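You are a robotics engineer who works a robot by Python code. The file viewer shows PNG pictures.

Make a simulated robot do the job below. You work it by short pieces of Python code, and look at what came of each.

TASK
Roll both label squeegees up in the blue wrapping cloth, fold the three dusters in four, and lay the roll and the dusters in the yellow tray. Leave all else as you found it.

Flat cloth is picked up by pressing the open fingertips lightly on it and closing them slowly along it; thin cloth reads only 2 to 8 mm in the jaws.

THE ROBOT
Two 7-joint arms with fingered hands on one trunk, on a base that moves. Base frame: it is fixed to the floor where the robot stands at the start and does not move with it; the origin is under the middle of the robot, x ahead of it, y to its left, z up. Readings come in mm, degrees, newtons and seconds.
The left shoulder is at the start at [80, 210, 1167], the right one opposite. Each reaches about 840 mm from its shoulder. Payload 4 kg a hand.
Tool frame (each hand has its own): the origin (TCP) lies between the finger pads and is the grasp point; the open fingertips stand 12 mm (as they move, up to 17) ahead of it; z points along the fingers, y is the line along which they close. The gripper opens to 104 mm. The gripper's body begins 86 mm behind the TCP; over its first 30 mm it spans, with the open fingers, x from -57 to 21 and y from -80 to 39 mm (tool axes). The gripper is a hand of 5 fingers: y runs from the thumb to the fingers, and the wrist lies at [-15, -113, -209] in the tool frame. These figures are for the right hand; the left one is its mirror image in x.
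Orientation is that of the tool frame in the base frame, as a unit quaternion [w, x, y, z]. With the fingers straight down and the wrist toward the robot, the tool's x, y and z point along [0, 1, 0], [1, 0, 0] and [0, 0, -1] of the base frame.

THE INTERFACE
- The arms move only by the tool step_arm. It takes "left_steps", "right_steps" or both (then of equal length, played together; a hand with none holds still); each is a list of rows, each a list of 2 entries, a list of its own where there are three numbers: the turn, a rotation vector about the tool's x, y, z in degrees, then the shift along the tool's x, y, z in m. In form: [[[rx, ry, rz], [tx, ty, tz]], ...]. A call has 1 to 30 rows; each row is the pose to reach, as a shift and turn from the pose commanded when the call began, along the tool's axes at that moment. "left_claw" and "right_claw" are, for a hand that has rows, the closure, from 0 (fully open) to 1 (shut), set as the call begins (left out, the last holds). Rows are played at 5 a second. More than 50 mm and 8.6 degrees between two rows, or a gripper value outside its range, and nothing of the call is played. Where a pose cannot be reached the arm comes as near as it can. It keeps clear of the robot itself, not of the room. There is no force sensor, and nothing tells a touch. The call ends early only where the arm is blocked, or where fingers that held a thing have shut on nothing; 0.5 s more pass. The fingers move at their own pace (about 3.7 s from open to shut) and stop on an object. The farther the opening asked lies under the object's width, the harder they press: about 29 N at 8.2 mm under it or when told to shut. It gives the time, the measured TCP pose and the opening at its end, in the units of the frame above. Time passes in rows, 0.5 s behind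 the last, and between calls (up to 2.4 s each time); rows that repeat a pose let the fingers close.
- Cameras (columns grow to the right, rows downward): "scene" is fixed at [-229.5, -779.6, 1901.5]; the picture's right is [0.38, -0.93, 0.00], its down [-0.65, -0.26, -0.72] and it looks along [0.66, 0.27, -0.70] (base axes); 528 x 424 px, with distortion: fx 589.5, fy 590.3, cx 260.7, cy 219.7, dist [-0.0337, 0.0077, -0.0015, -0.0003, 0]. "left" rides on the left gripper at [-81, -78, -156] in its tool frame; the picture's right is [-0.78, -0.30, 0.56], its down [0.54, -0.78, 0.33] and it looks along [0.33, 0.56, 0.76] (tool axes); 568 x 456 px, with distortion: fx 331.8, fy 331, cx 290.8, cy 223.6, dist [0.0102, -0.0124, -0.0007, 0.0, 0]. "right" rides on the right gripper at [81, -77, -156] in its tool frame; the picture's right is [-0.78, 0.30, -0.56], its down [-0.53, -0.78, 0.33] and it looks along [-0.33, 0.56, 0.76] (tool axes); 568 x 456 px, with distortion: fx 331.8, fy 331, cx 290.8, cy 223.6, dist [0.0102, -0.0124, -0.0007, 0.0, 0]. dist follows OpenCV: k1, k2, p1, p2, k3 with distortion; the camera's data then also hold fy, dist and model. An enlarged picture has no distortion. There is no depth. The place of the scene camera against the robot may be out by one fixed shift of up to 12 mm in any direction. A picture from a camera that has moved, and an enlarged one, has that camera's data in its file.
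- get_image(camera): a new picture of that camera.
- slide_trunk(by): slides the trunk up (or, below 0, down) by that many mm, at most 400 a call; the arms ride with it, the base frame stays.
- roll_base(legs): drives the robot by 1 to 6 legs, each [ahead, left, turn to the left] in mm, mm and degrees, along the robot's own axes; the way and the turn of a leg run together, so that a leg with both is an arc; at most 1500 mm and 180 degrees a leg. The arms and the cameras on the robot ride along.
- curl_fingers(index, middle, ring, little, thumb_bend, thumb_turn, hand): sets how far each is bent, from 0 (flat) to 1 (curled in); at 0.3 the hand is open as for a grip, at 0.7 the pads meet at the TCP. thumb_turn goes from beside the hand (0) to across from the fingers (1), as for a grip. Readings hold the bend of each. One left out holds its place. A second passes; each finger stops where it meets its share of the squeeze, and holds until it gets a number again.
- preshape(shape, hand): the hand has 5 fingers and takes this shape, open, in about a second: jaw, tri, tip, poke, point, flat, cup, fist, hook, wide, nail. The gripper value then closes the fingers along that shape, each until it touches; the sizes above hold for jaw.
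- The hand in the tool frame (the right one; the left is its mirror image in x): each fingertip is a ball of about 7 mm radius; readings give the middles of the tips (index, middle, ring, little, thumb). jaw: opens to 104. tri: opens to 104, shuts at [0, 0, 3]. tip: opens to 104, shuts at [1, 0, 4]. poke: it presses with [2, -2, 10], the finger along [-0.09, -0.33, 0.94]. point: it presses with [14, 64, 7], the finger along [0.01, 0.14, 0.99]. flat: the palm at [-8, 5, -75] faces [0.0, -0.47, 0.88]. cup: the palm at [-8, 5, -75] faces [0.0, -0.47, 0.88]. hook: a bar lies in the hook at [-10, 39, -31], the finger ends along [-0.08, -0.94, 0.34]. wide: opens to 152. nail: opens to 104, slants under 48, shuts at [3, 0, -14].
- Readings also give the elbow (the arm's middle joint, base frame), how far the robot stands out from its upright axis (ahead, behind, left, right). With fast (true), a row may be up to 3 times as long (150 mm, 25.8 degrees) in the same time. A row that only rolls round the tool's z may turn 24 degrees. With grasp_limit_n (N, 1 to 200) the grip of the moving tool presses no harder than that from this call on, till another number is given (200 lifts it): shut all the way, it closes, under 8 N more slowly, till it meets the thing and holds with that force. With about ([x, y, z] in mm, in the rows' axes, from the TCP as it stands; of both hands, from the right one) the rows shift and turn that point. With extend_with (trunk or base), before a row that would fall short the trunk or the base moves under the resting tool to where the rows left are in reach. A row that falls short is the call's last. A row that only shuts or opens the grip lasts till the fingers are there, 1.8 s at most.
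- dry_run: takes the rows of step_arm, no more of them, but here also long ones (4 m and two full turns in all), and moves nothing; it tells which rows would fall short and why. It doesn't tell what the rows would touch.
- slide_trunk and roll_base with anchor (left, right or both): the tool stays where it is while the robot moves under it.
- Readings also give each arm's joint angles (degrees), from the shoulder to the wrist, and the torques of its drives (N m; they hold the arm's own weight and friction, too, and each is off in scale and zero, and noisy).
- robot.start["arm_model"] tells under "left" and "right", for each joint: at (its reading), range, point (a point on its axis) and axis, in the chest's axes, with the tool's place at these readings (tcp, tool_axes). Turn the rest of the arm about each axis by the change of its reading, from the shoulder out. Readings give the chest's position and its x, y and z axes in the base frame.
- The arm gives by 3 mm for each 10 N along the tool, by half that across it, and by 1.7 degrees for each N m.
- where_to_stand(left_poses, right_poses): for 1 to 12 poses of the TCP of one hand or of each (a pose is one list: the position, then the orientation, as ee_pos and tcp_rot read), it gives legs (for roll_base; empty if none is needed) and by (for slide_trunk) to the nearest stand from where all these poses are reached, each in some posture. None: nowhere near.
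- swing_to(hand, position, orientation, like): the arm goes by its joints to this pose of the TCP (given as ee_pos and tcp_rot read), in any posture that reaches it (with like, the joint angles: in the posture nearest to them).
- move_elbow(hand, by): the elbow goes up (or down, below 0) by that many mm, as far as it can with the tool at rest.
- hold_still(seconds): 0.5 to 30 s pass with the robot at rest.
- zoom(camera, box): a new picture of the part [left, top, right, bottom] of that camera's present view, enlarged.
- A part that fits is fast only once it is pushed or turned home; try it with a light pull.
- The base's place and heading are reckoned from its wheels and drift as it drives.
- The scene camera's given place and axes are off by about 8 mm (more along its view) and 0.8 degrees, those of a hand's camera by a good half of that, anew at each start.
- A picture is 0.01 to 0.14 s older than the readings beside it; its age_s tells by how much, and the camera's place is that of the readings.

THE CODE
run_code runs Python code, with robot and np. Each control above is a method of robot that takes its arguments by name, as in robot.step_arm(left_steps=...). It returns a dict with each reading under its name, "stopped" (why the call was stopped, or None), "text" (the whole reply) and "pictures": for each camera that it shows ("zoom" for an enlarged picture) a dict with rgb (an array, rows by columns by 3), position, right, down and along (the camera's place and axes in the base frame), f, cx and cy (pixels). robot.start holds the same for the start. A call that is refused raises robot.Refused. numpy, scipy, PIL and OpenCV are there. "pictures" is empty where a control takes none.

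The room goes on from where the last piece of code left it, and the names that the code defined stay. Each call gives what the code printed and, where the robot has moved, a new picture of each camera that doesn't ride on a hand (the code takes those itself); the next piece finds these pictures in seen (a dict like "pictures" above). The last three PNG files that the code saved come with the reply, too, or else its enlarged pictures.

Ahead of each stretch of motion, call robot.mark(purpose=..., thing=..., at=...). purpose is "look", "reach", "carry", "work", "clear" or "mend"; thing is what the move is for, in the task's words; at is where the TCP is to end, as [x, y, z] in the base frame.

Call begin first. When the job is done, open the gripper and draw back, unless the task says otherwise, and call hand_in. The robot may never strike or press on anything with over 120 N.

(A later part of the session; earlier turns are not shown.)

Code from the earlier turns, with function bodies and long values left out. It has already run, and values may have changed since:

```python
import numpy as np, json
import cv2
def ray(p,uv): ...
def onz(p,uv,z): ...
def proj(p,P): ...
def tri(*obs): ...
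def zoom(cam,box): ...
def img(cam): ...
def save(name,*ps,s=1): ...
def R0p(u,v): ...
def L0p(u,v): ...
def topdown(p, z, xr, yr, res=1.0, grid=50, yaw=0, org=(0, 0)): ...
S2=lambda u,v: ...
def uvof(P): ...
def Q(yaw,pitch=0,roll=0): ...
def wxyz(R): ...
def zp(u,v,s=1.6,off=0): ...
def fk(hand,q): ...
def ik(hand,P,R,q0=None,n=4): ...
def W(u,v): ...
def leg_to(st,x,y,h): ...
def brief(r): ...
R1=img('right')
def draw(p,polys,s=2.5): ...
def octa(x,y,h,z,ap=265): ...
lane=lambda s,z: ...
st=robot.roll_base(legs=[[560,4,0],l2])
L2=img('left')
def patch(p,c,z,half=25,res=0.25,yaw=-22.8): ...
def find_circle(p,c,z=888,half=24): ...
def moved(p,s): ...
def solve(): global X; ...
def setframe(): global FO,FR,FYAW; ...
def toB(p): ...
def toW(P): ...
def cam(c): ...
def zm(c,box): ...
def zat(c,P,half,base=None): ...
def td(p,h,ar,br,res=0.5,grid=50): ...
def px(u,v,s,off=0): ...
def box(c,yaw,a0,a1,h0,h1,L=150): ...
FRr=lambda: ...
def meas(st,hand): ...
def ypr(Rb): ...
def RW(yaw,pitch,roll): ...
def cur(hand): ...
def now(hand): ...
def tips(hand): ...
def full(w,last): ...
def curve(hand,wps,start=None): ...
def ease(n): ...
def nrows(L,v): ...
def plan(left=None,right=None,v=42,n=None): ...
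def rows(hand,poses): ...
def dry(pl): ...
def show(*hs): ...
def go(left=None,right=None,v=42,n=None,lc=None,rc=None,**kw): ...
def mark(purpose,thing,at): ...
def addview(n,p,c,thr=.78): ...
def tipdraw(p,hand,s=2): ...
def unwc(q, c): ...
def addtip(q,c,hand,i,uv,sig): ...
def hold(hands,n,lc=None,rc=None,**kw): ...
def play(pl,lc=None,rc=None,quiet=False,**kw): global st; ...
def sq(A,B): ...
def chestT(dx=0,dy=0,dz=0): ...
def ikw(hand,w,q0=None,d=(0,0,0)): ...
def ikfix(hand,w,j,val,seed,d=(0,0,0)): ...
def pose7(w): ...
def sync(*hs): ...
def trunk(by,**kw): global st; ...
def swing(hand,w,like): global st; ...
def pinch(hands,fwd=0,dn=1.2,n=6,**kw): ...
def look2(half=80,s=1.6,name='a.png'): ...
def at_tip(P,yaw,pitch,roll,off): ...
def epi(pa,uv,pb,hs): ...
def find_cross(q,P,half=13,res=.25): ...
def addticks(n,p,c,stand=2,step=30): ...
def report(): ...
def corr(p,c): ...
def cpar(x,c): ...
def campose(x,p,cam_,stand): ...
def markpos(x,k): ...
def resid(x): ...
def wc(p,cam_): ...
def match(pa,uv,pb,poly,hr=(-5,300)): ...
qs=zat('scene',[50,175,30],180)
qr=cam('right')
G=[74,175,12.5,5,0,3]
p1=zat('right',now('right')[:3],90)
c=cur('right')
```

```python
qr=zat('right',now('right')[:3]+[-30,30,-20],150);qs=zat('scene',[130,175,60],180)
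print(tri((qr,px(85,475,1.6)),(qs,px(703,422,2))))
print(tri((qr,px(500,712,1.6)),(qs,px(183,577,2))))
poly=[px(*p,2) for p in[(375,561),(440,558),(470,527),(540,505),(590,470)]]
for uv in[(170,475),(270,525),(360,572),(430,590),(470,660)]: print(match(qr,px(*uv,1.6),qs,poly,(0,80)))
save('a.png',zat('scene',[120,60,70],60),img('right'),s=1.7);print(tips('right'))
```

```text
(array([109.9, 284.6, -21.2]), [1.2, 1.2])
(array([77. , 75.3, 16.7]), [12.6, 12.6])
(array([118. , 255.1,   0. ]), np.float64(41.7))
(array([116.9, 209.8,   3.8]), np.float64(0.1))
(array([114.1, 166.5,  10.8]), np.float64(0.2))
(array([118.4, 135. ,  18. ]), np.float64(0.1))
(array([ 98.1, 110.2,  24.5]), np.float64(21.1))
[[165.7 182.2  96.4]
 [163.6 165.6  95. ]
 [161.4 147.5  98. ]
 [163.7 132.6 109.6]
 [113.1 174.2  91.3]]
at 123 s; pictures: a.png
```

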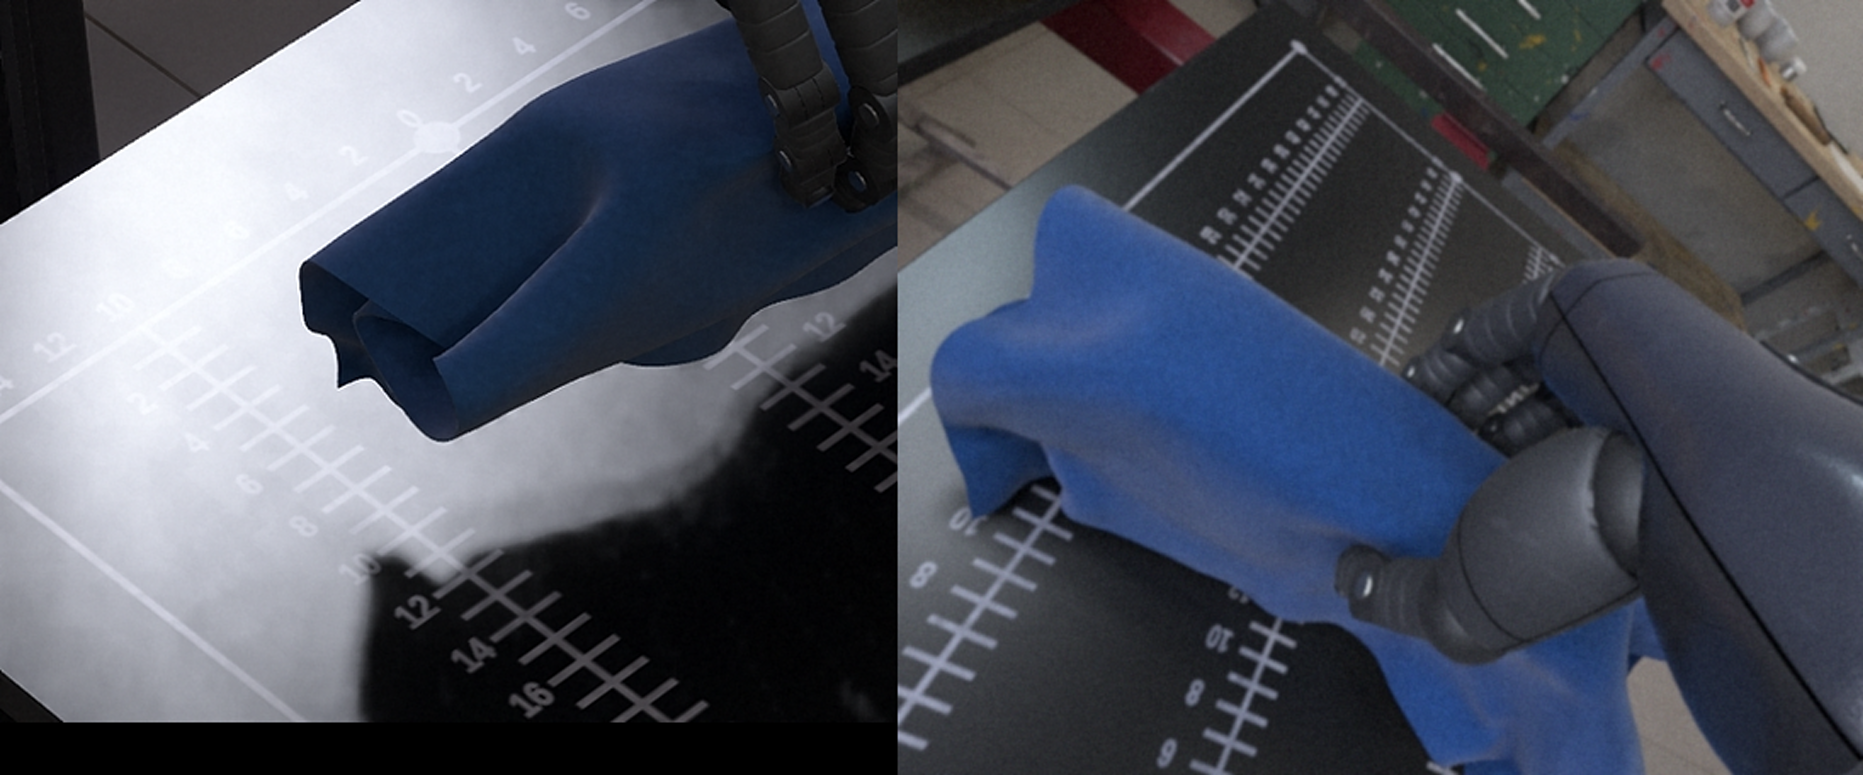

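```python
pl=plan(right=[[128,175,82,2,7,3],[98,175,62],[58,175,38,2,4,3],[28,175,23,2,1,3],[16,175,19,2,0,3]],v=16)
if 'short' not in dry(pl)['text']:
    mark('work','roll of blue wrapping cloth',[16,175,19]);play(pl);print(st['right_joint torques'])
    save('a.png',img('right'),zat('scene',[30,60,20],70),s=1.6);save('b.png',zat('scene',[30,175,30],180),s=2)
```

```text
every row is in reach
right fingertips at the last pose, as now bent (base frame): [[785.0, -312.0, 898.0], [770.0, -305.0, 897.0], [755.0, -296.0, 899.0], [739.0, -294.0, 911.0], [798.0, -260.0, 899.0]]
t=125.9 right now [ 16.7 175.2  21.4   2.1   0.2   3.1] err [0.7 0.2 2.4] open 36.6
[0.32, -4.87, -1.57, 3.38, -0.11, 0.51, -0.06]
at 126 s; pictures: scene, a.png, b.png
```

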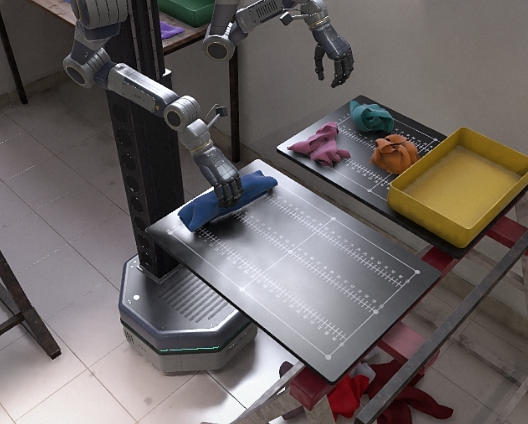

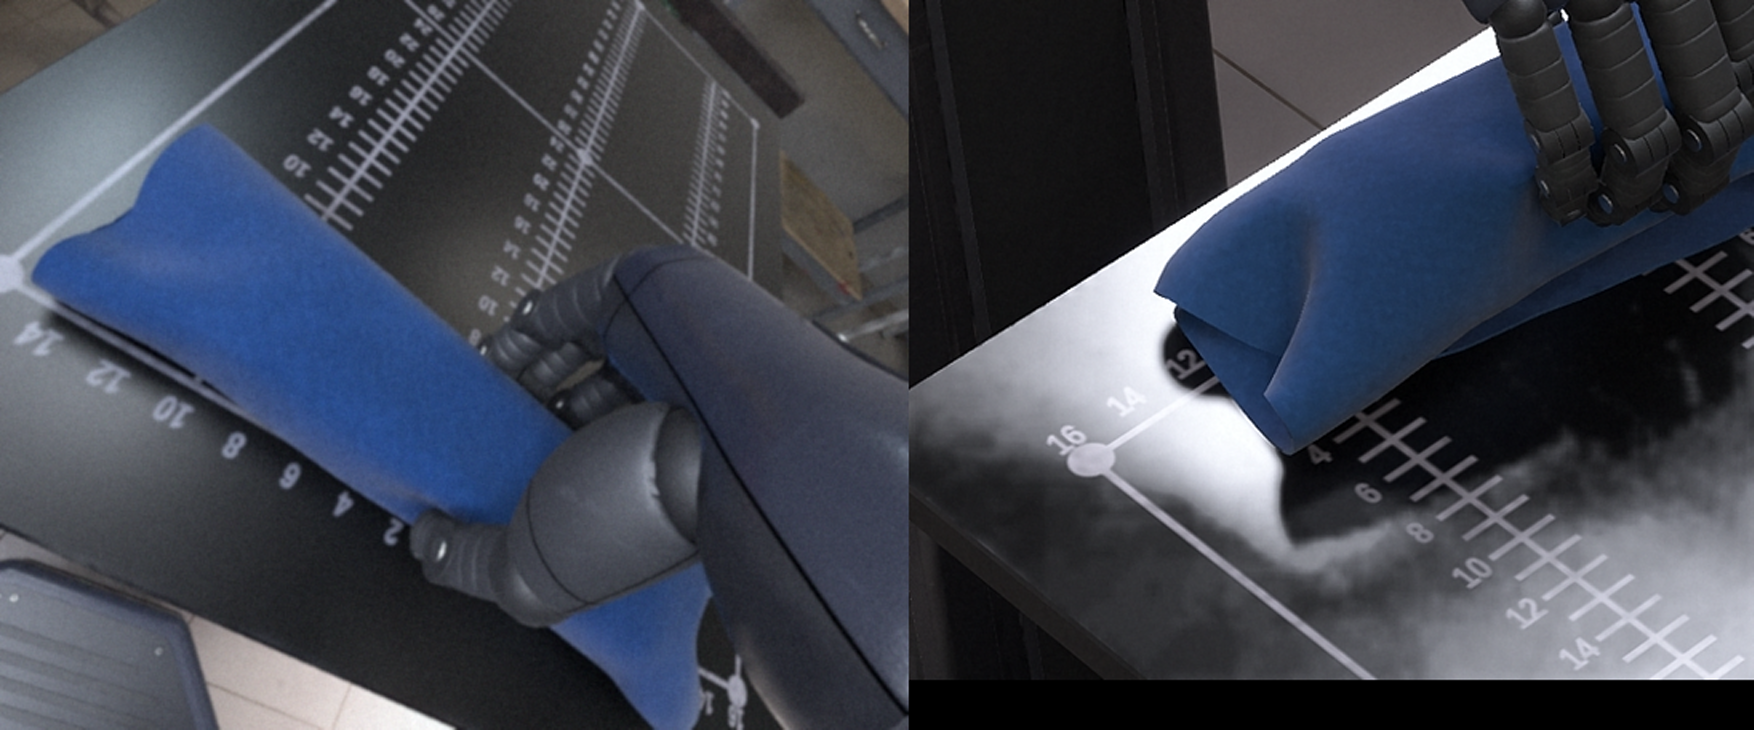

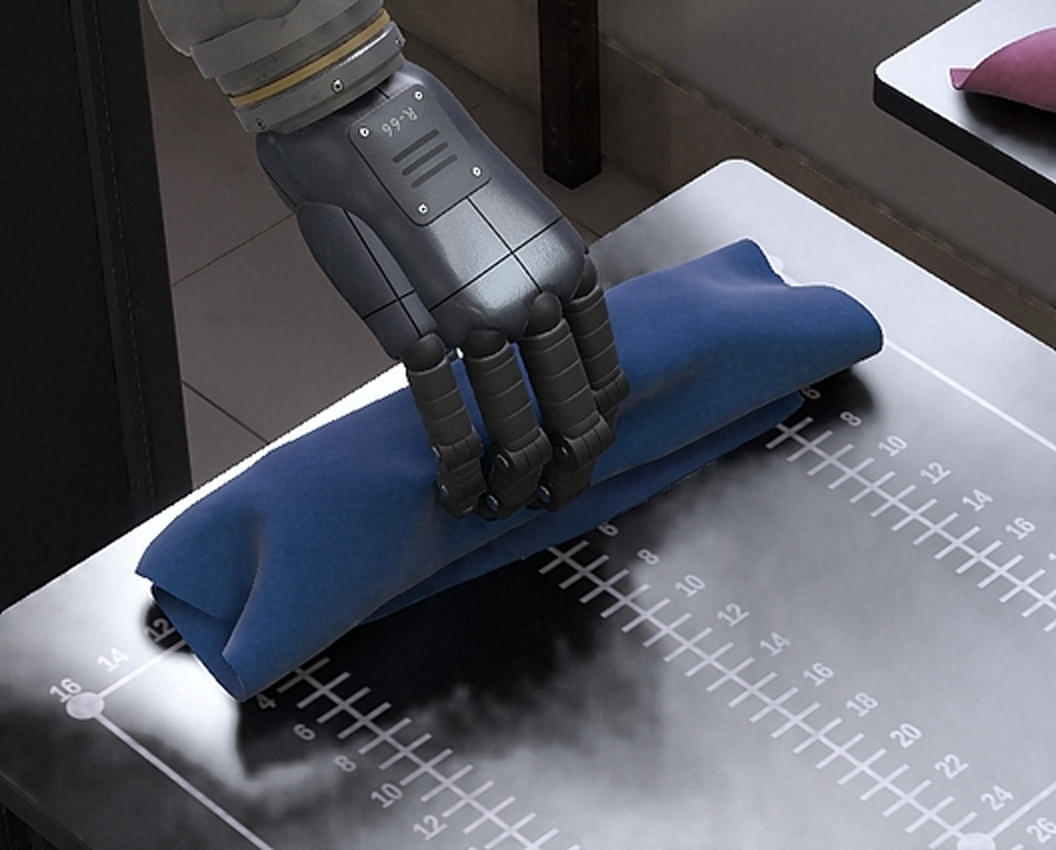

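```python
Pl=zat('left',[45,540,25],125);Ps=zat('scene',[45,540,25],115)
save('a.png',Pl,s=2.4);save('b.png',Ps,s=2.4)
```

```text
at 126 s; pictures: a.png, b.png
```

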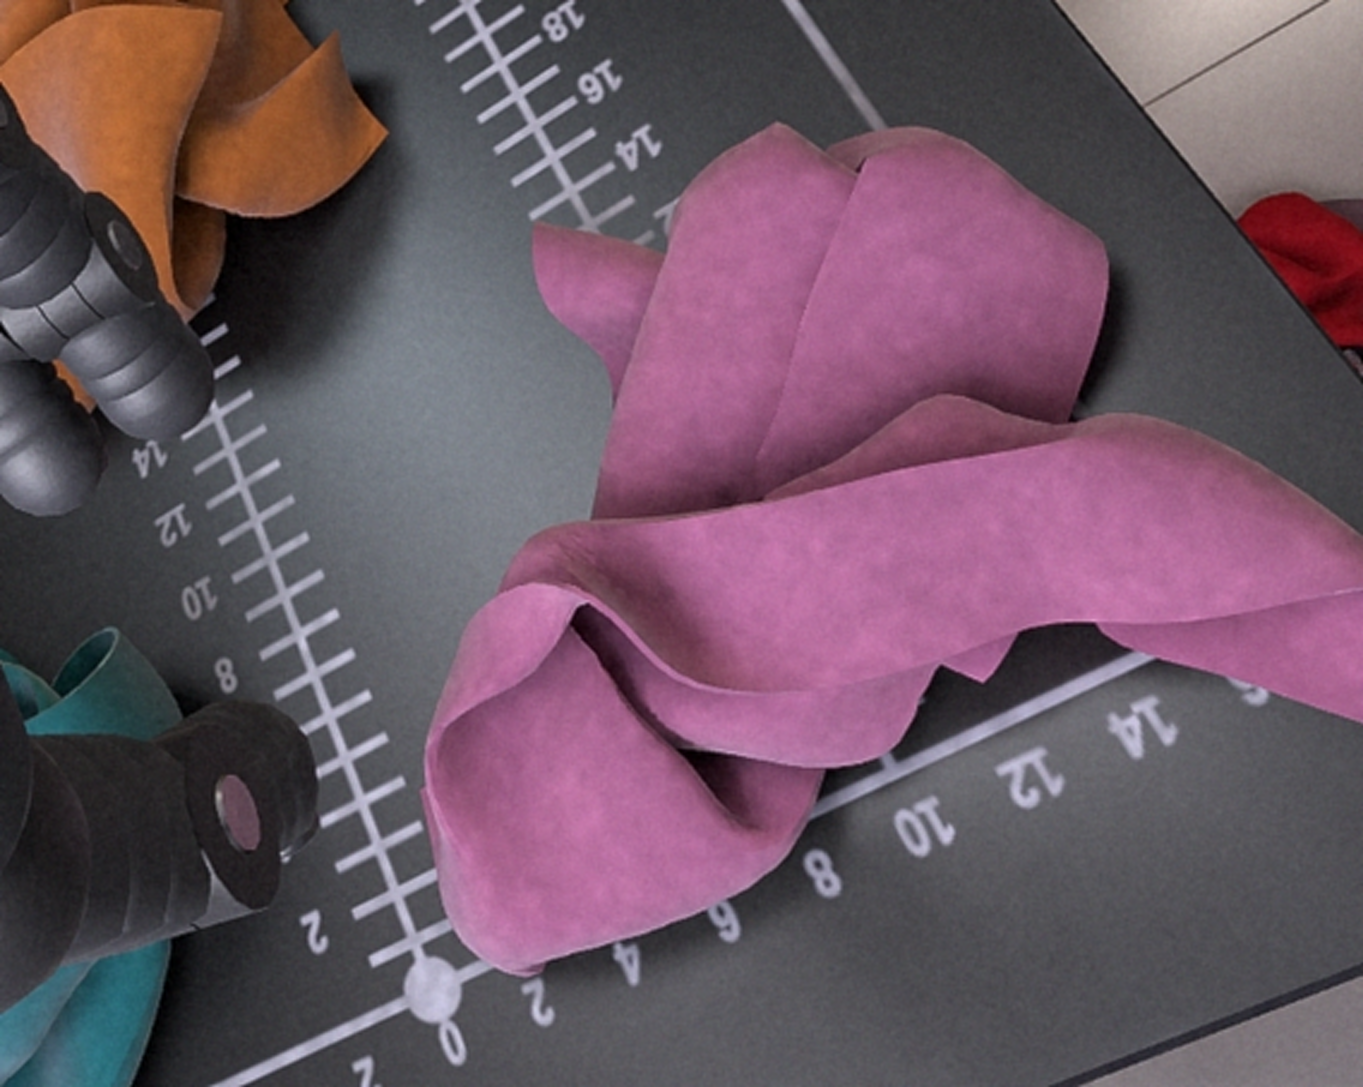

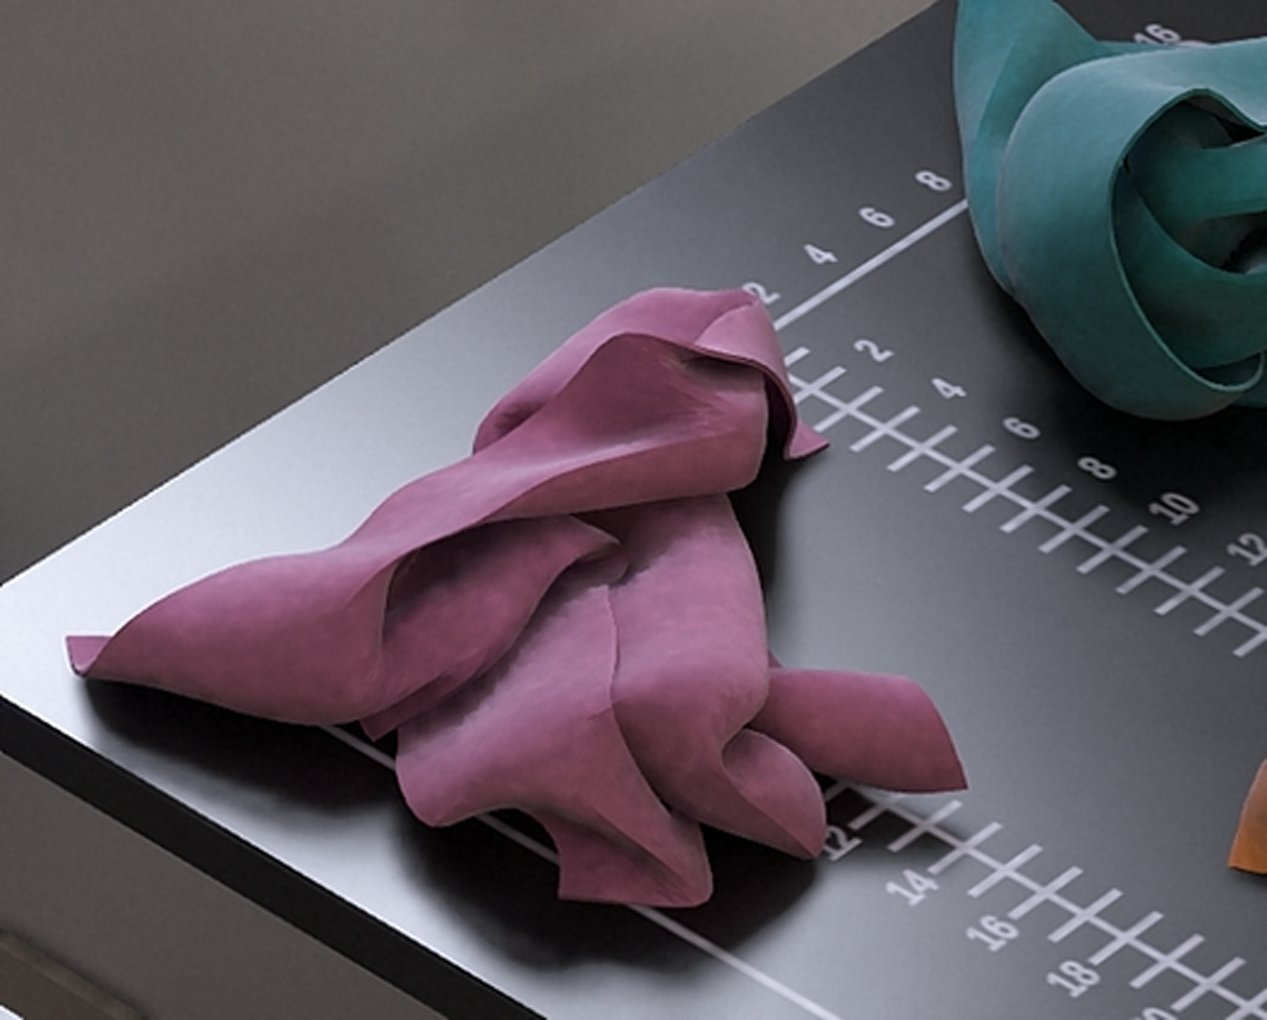

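```python
Pl1=zat('left',[-5,470,10],50);Ps1=zat('scene',[-5,470,10],50)
save('a.png',Pl1,Ps1,s=1.7)
save('b.png',td(cam('left'),10,(-60,160),(420,650),.3,20),td(Ps,10,(-60,160),(420,650),.3,20))
```

```text
at 126 s; pictures: a.png, b.png
```

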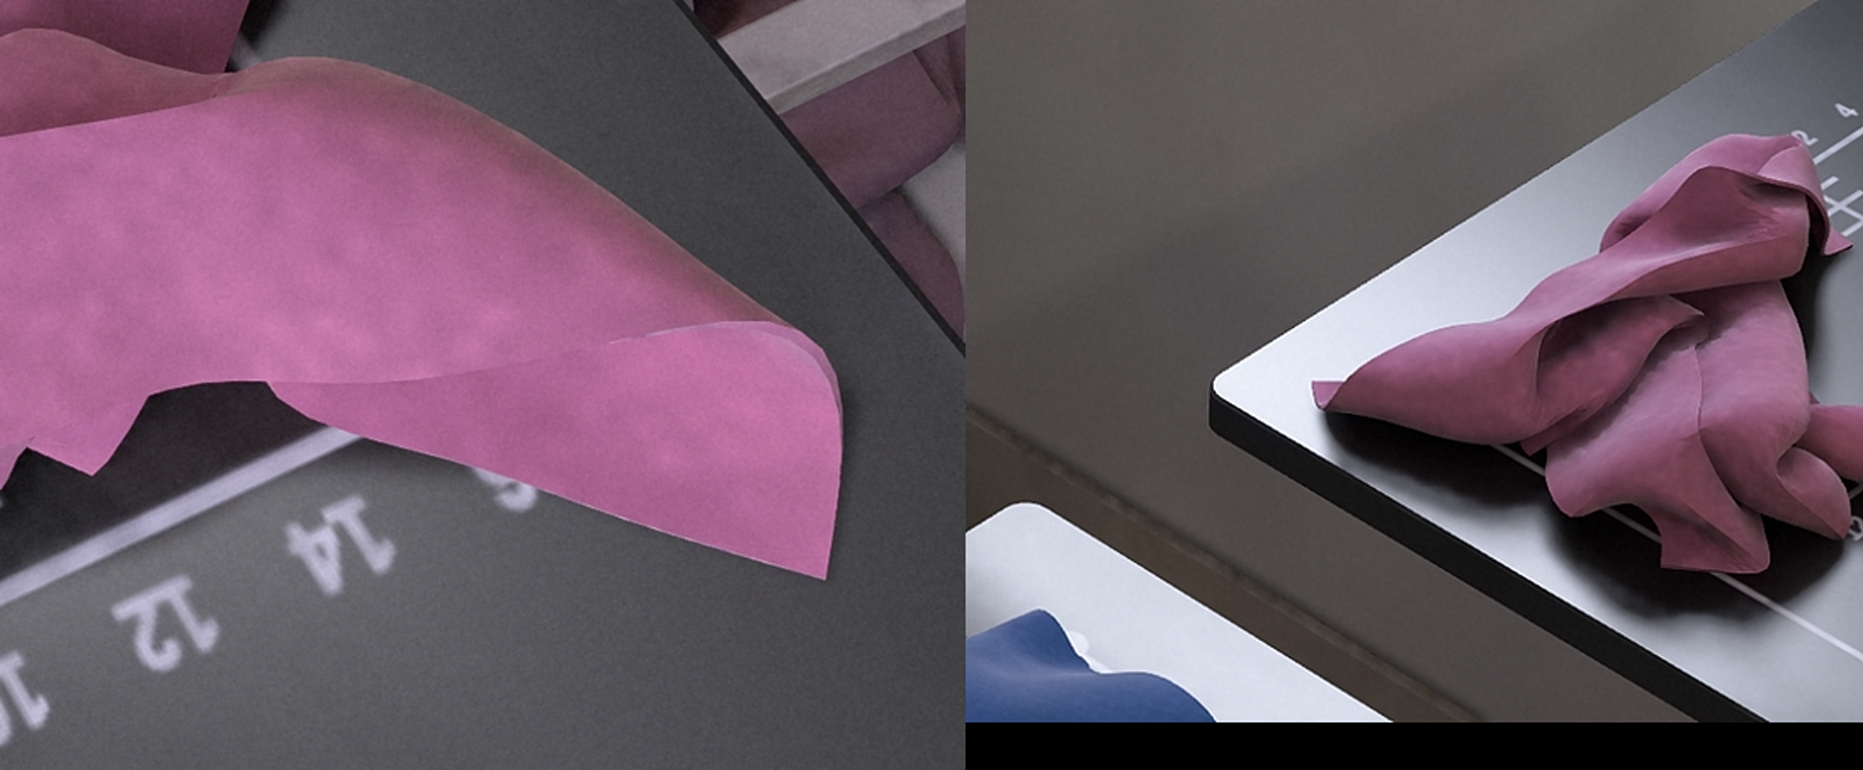

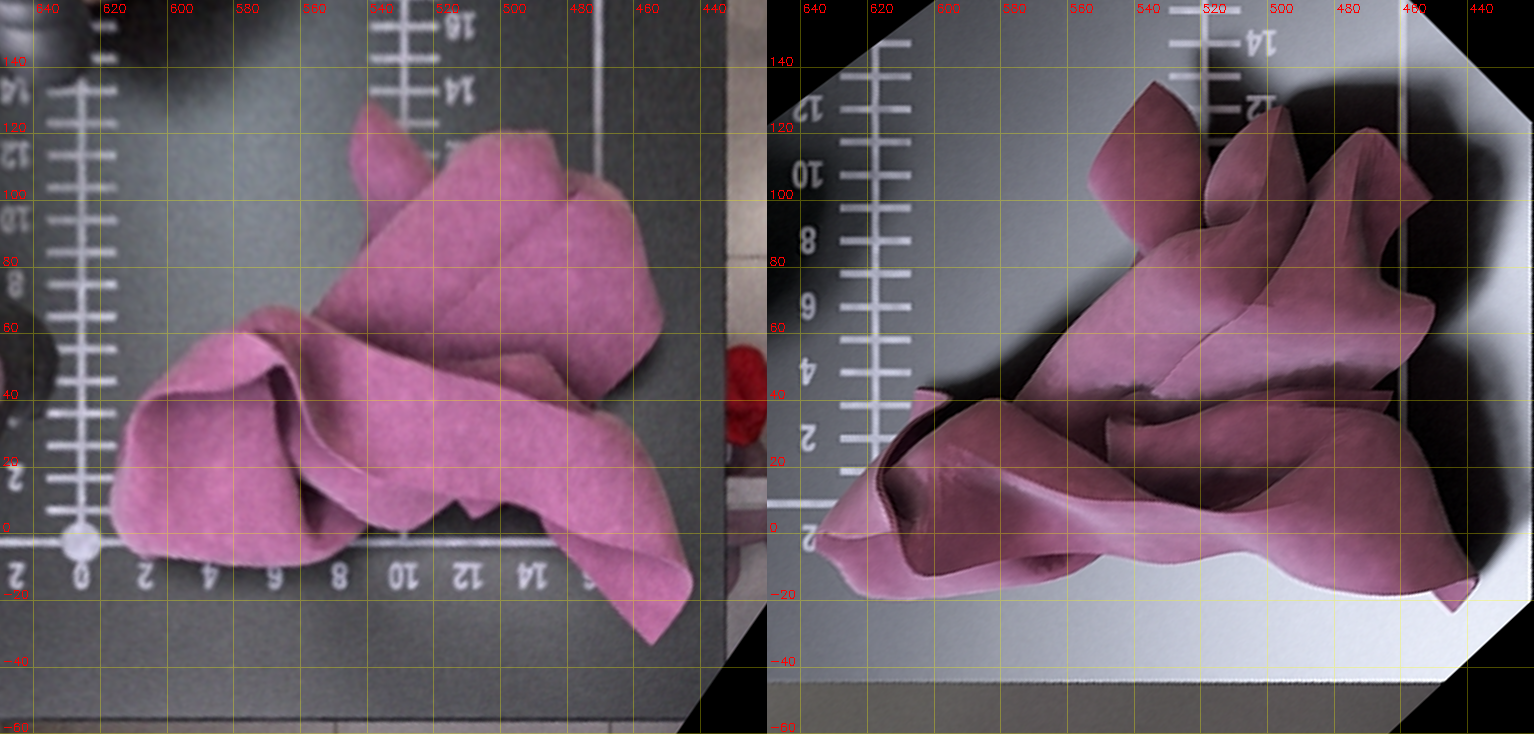

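```python
print('tip',tri((Pl,px(535,223,2.4)),(Ps,px(967,790,2.4))))
poly=[px(*p,2.4) for p in[(967,790),(950,730),(915,677),(850,672),(770,670)]]
for uv in[(533,260),(540,290),(560,320),(600,360)]: print(match(Pl,px(*uv,2.4),Ps,poly,(-3,60)))
poly=[px(*p,2.4) for p in[(967,790),(890,790),(820,770)]]
for uv in[(600,235),(660,252)]: print('low',match(Pl,px(*uv,2.4),Ps,poly,(-5,60)))
a1=zat('left',[110,535,15],35);a2=zat('scene',[110,535,15],35)
save('a.png',a1,a2,s=1.7)
save('b.png',cv2.resize(R1['rgb'][10:130,210:350],None,fx=6,fy=6,interpolation=cv2.INTER_CUBIC),cv2.resize(L2['rgb'][380:456,215:300],None,fx=8,fy=8,interpolation=cv2.INTER_CUBIC))
```

```text
tip (array([132.8, 539.3,   5.2]), [0.4, 0.4])
(array([115.4, 540.6,  22.8]), np.float64(0.2))
(array([110.4, 542.9,  19.2]), np.float64(0.2))
(array([103.6, 542.6,  16.2]), np.float64(0.1))
(array([ 92.9, 539.9,  12.5]), np.float64(0.2))
low (array([122. , 528.6,   5. ]), np.float64(0.1))
low (array([109.5, 519.2,   7.8]), np.float64(2.2))
at 126 s; pictures: a.png, b.png
```

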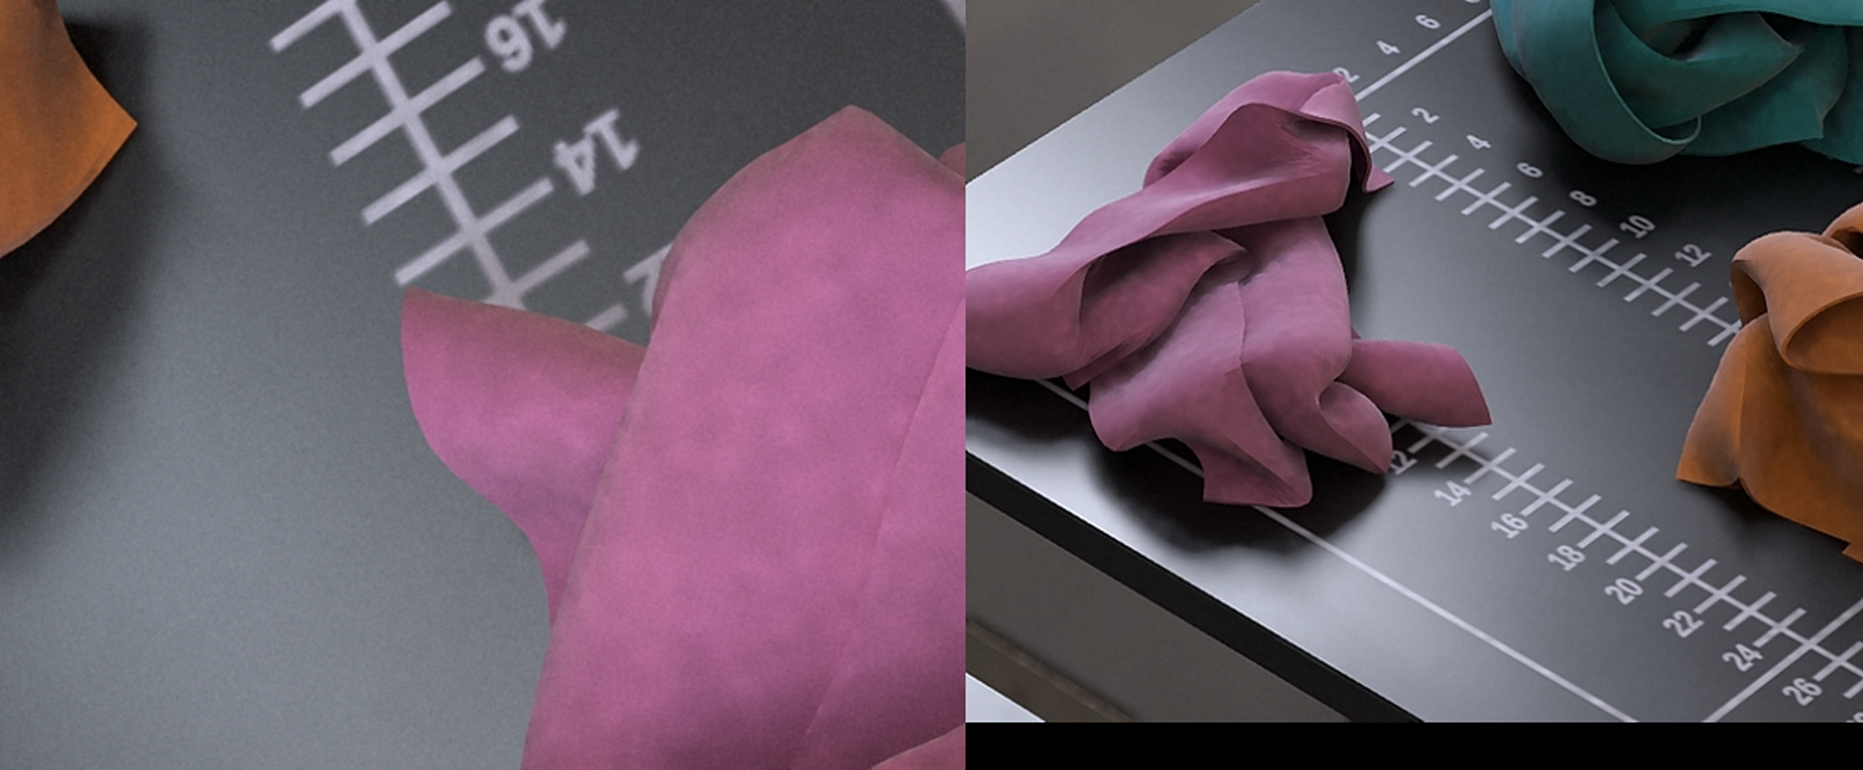

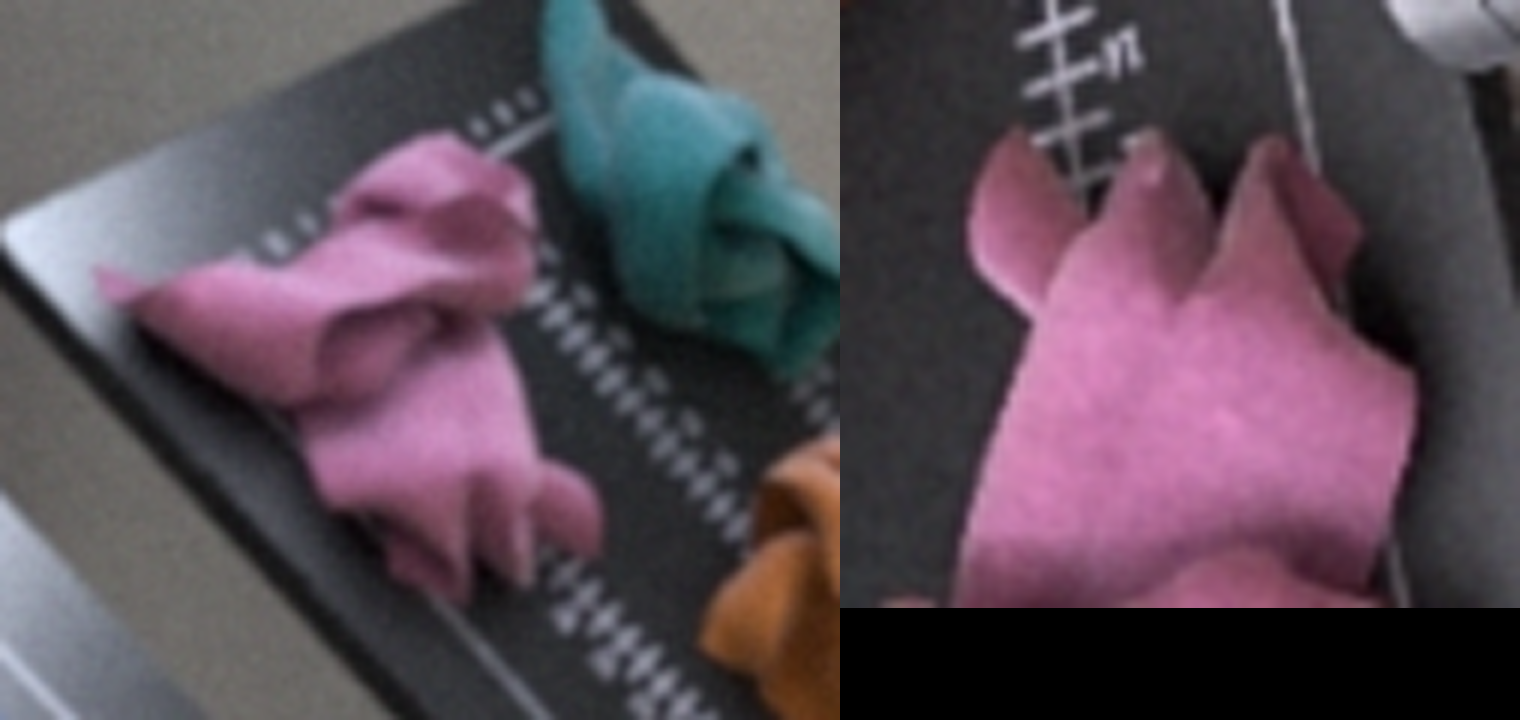

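```python
GL=[117,538,14,-35,0,0];SR=[120,40,190,10,0,60]
pl=plan(left=[[85,550,120,-25,0,0],[116,539,55,-35,0,0],GL],right=[[16,175,58],[50,130,130,5,0,25],SR],v=34)
pl={'left':np.vstack([pl['left'],pl['left'][-1:],pl['left'][-1:],pl['left'][-1:]]),'right':np.vstack([cur('right'),cur('right'),cur('right'),pl['right']])}
print(len(pl['left']))
if 'short' not in dry(pl)['text']:
    mark('reach','pink duster',GL);play(pl,rc=0.45,lc=0.7);print(tips('left'),st['right_joint angles'])
    save('a.png',zat('left',now('left')[:3],60),zat('scene',[110,535,15],70),s=1.7);save('b.png',zat('scene',[20,175,30],180),img('right'),s=1.7)
```

```text
17
every row is in reach
left fingertips at the last pose, as now bent (base frame): [[1066.0, -522.0, 893.0], [1075.0, -536.0, 893.0], [1084.0, -550.0, 897.0], [1091.0, -564.0, 909.0], [1108.0, -501.0, 894.0]]
right fingertips at the last pose, as now bent (base frame): [[626.0, -359.0, 1076.0], [617.0, -358.0, 1061.0], [607.0, -350.0, 1048.0], [588.0, -350.0, 1042.0], [633.0, -308.0, 1072.0]]
t=129.8 left now [117.4 538.2  13.8 -34.8  -0.1   0.1] err [ 0.4  0.2 -0.2] open 30.9
t=129.8 right now [120.5  39.  190.5  10.3   0.3  60.1] err [ 0.5 -1.   0.5] open 57.8
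[[132.6 519.9   9.5]
 [142.8 533.6   9.8]
 [151.  547.1  14.2]
 [162.9 559.3  25.7]
 [ 97.9 551.8  10.5]] [30.2, 10.0, 15.6, 91.4, 65.9, -104.9, -13.6]
at 130 s; pictures: scene, a.png, b.png
```

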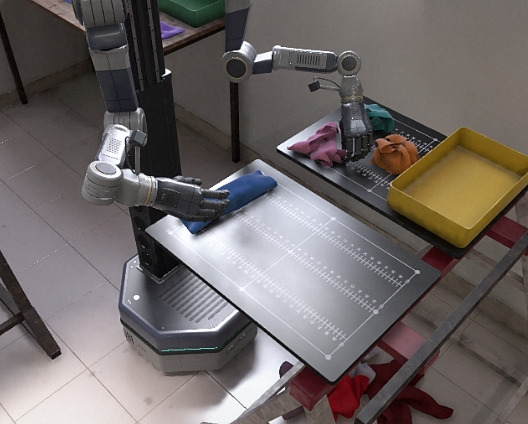

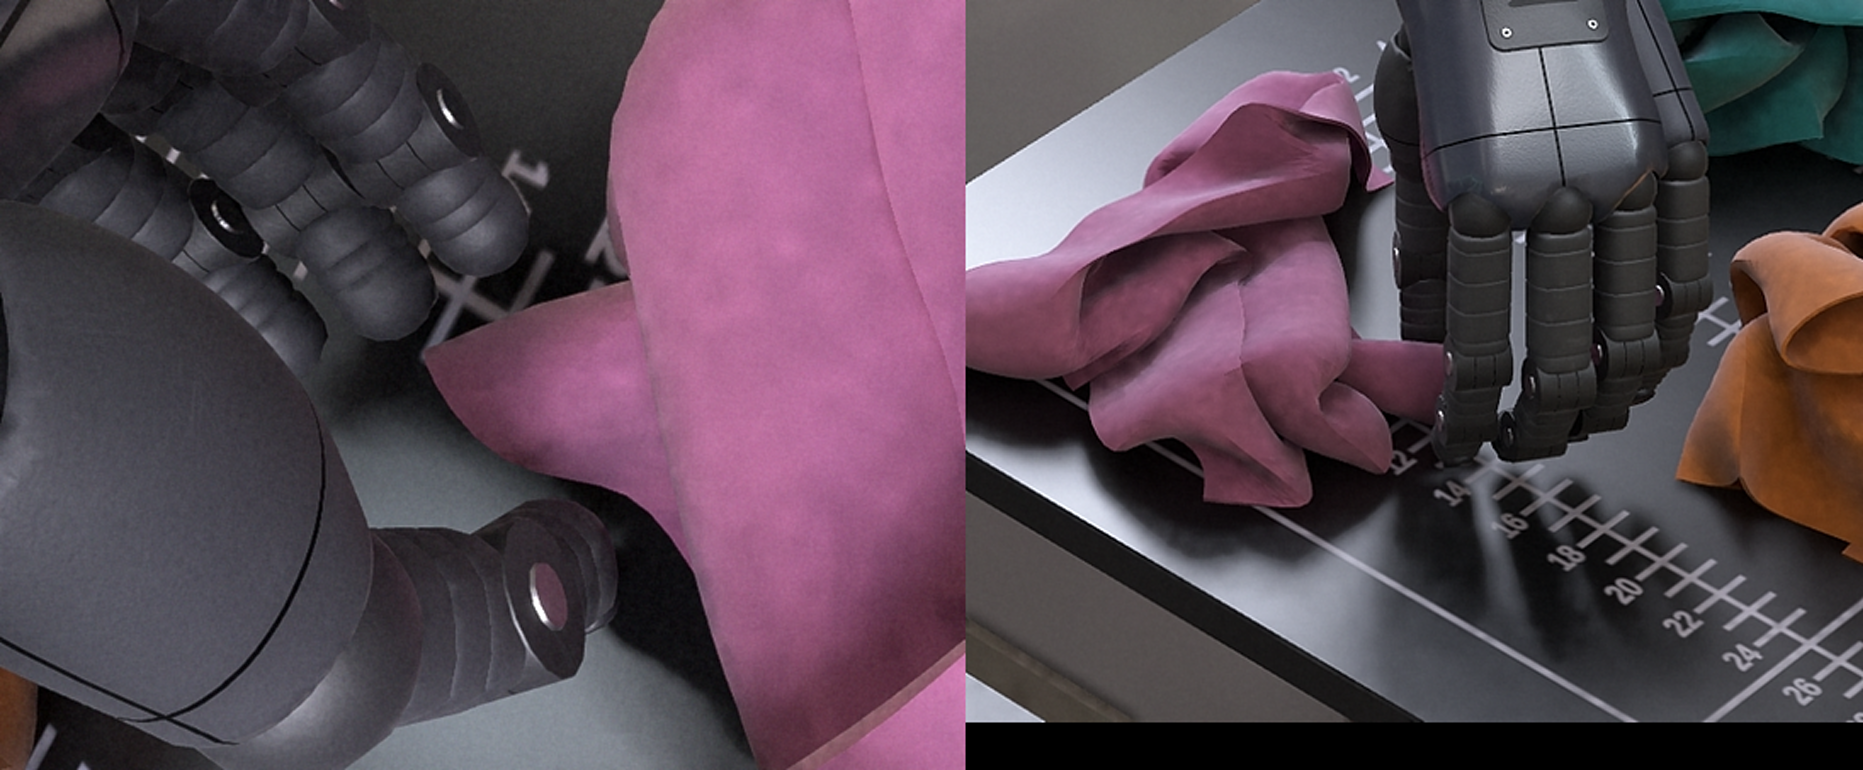

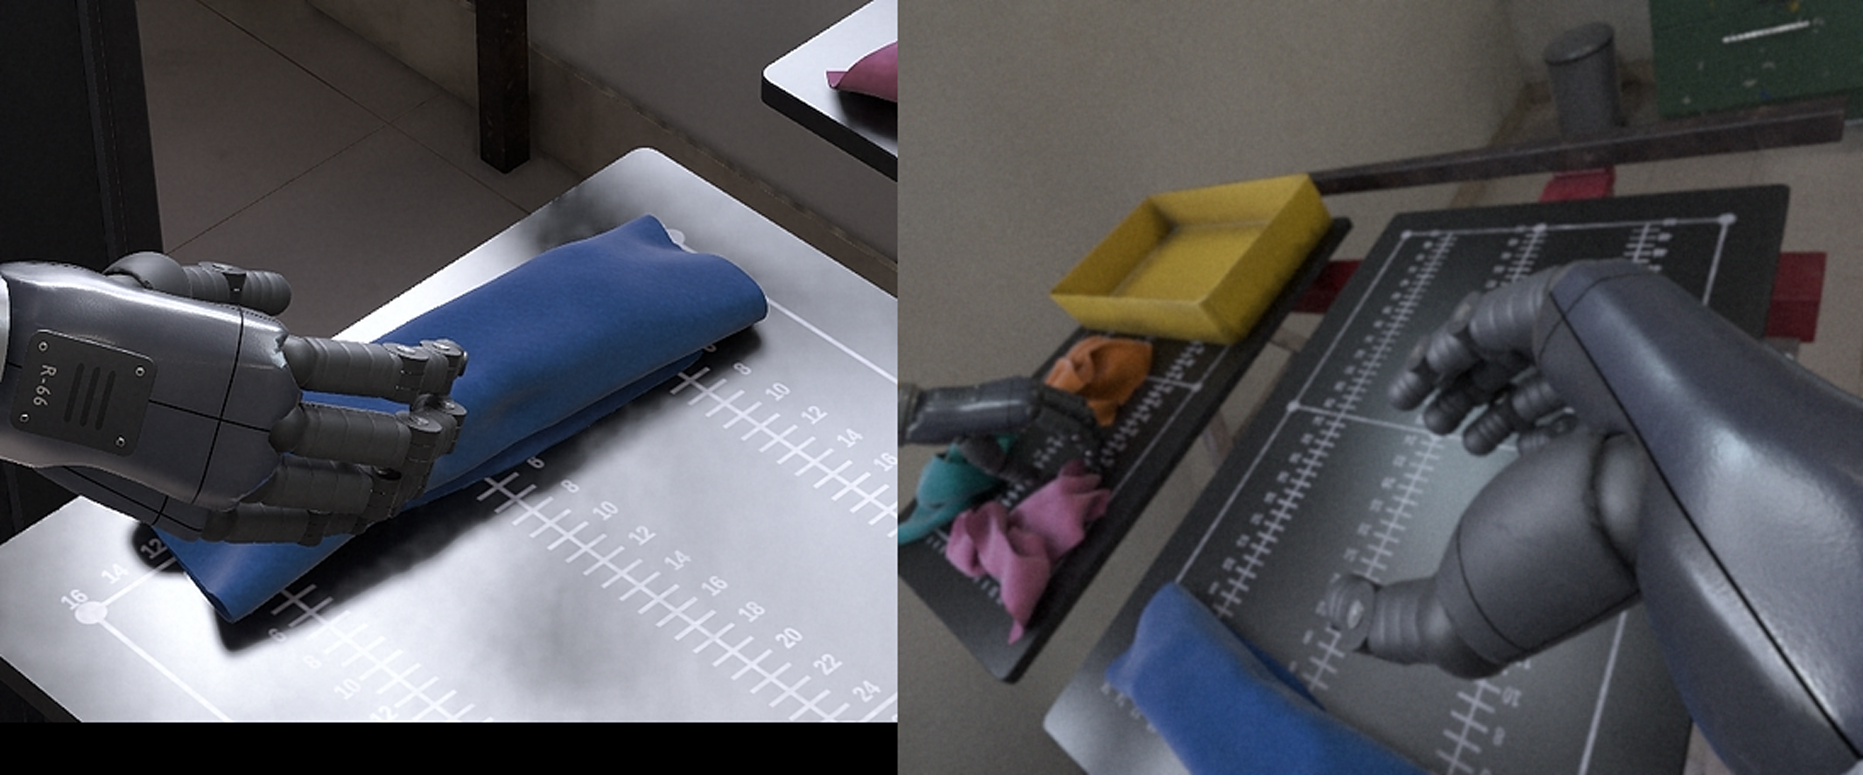

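```python
c=cur('left');e=c+[1,-3,-1.5,0,0,0]
mark('work','pink duster',e)
play({'left':np.array([e]*6)},lc=1,grasp_limit_n=14);print(tips('left'))
save('a.png',zat('left',now('left')[:3],60),zat('scene',[110,535,15],70),s=1.7)
```

```text
t=131.5 left now [118.2 535.4  12.3 -34.8  -0.1   0.1] err [ 0.2  0.4 -0.2] open 0.0
[[117.2 528.9   8.6]
 [125.9 544.1   8.5]
 [133.  557.4  12.9]
 [144.4 569.8  24.3]
 [109.4 541.2   8.4]]
at 132 s; pictures: scene, a.png
```

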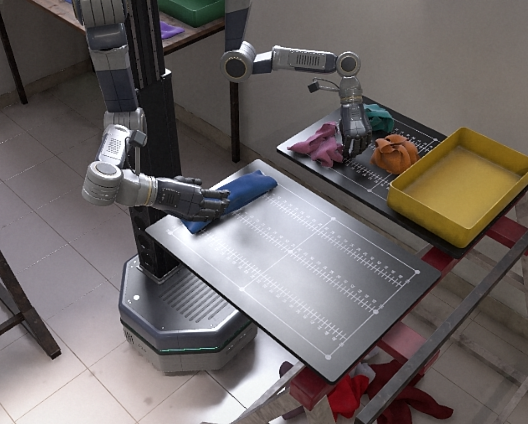

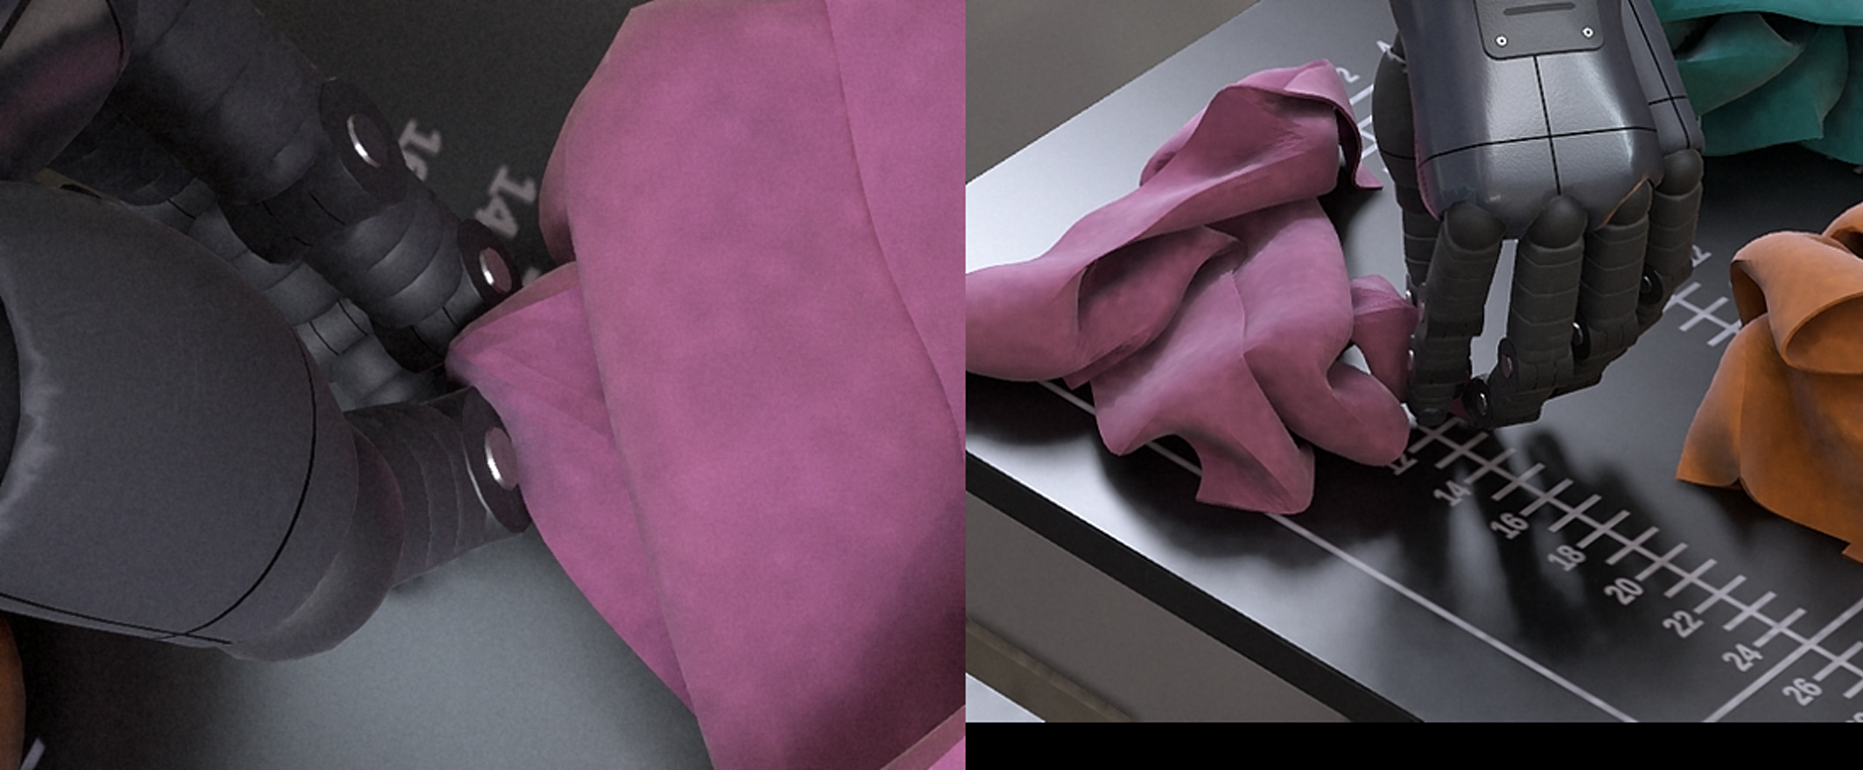

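```python
pl=plan(left=[[126,540,60],[135,545,180,-30,10,0],[140,540,330,-25,28,0]],v=34)
if 'short' not in dry(pl)['text']:
    mark('carry','pink duster',[140,540,330]);play(pl);print(st['left_joint angles'])
    save('a.png',img('left'),img('right'),s=1.6);save('b.png',zat('scene',[130,540,170],280),s=2)
```

```text
every row is in reach
left fingertips at the last pose, as now bent (base frame): [[1077.0, -533.0, 1210.0], [1086.0, -547.0, 1209.0], [1101.0, -556.0, 1212.0], [1114.0, -565.0, 1224.0], [1087.0, -533.0, 1206.0]]
t=134.9 left now [140.4 540.3 330.3 -24.9  27.9  -0.1] err [0.4 0.3 0.3] open 0.0
[-1.8, 29.2, 47.9, 119.7, 43.3, -110.3, -47.9]
at 137 s; pictures: scene, a.png, b.png
```

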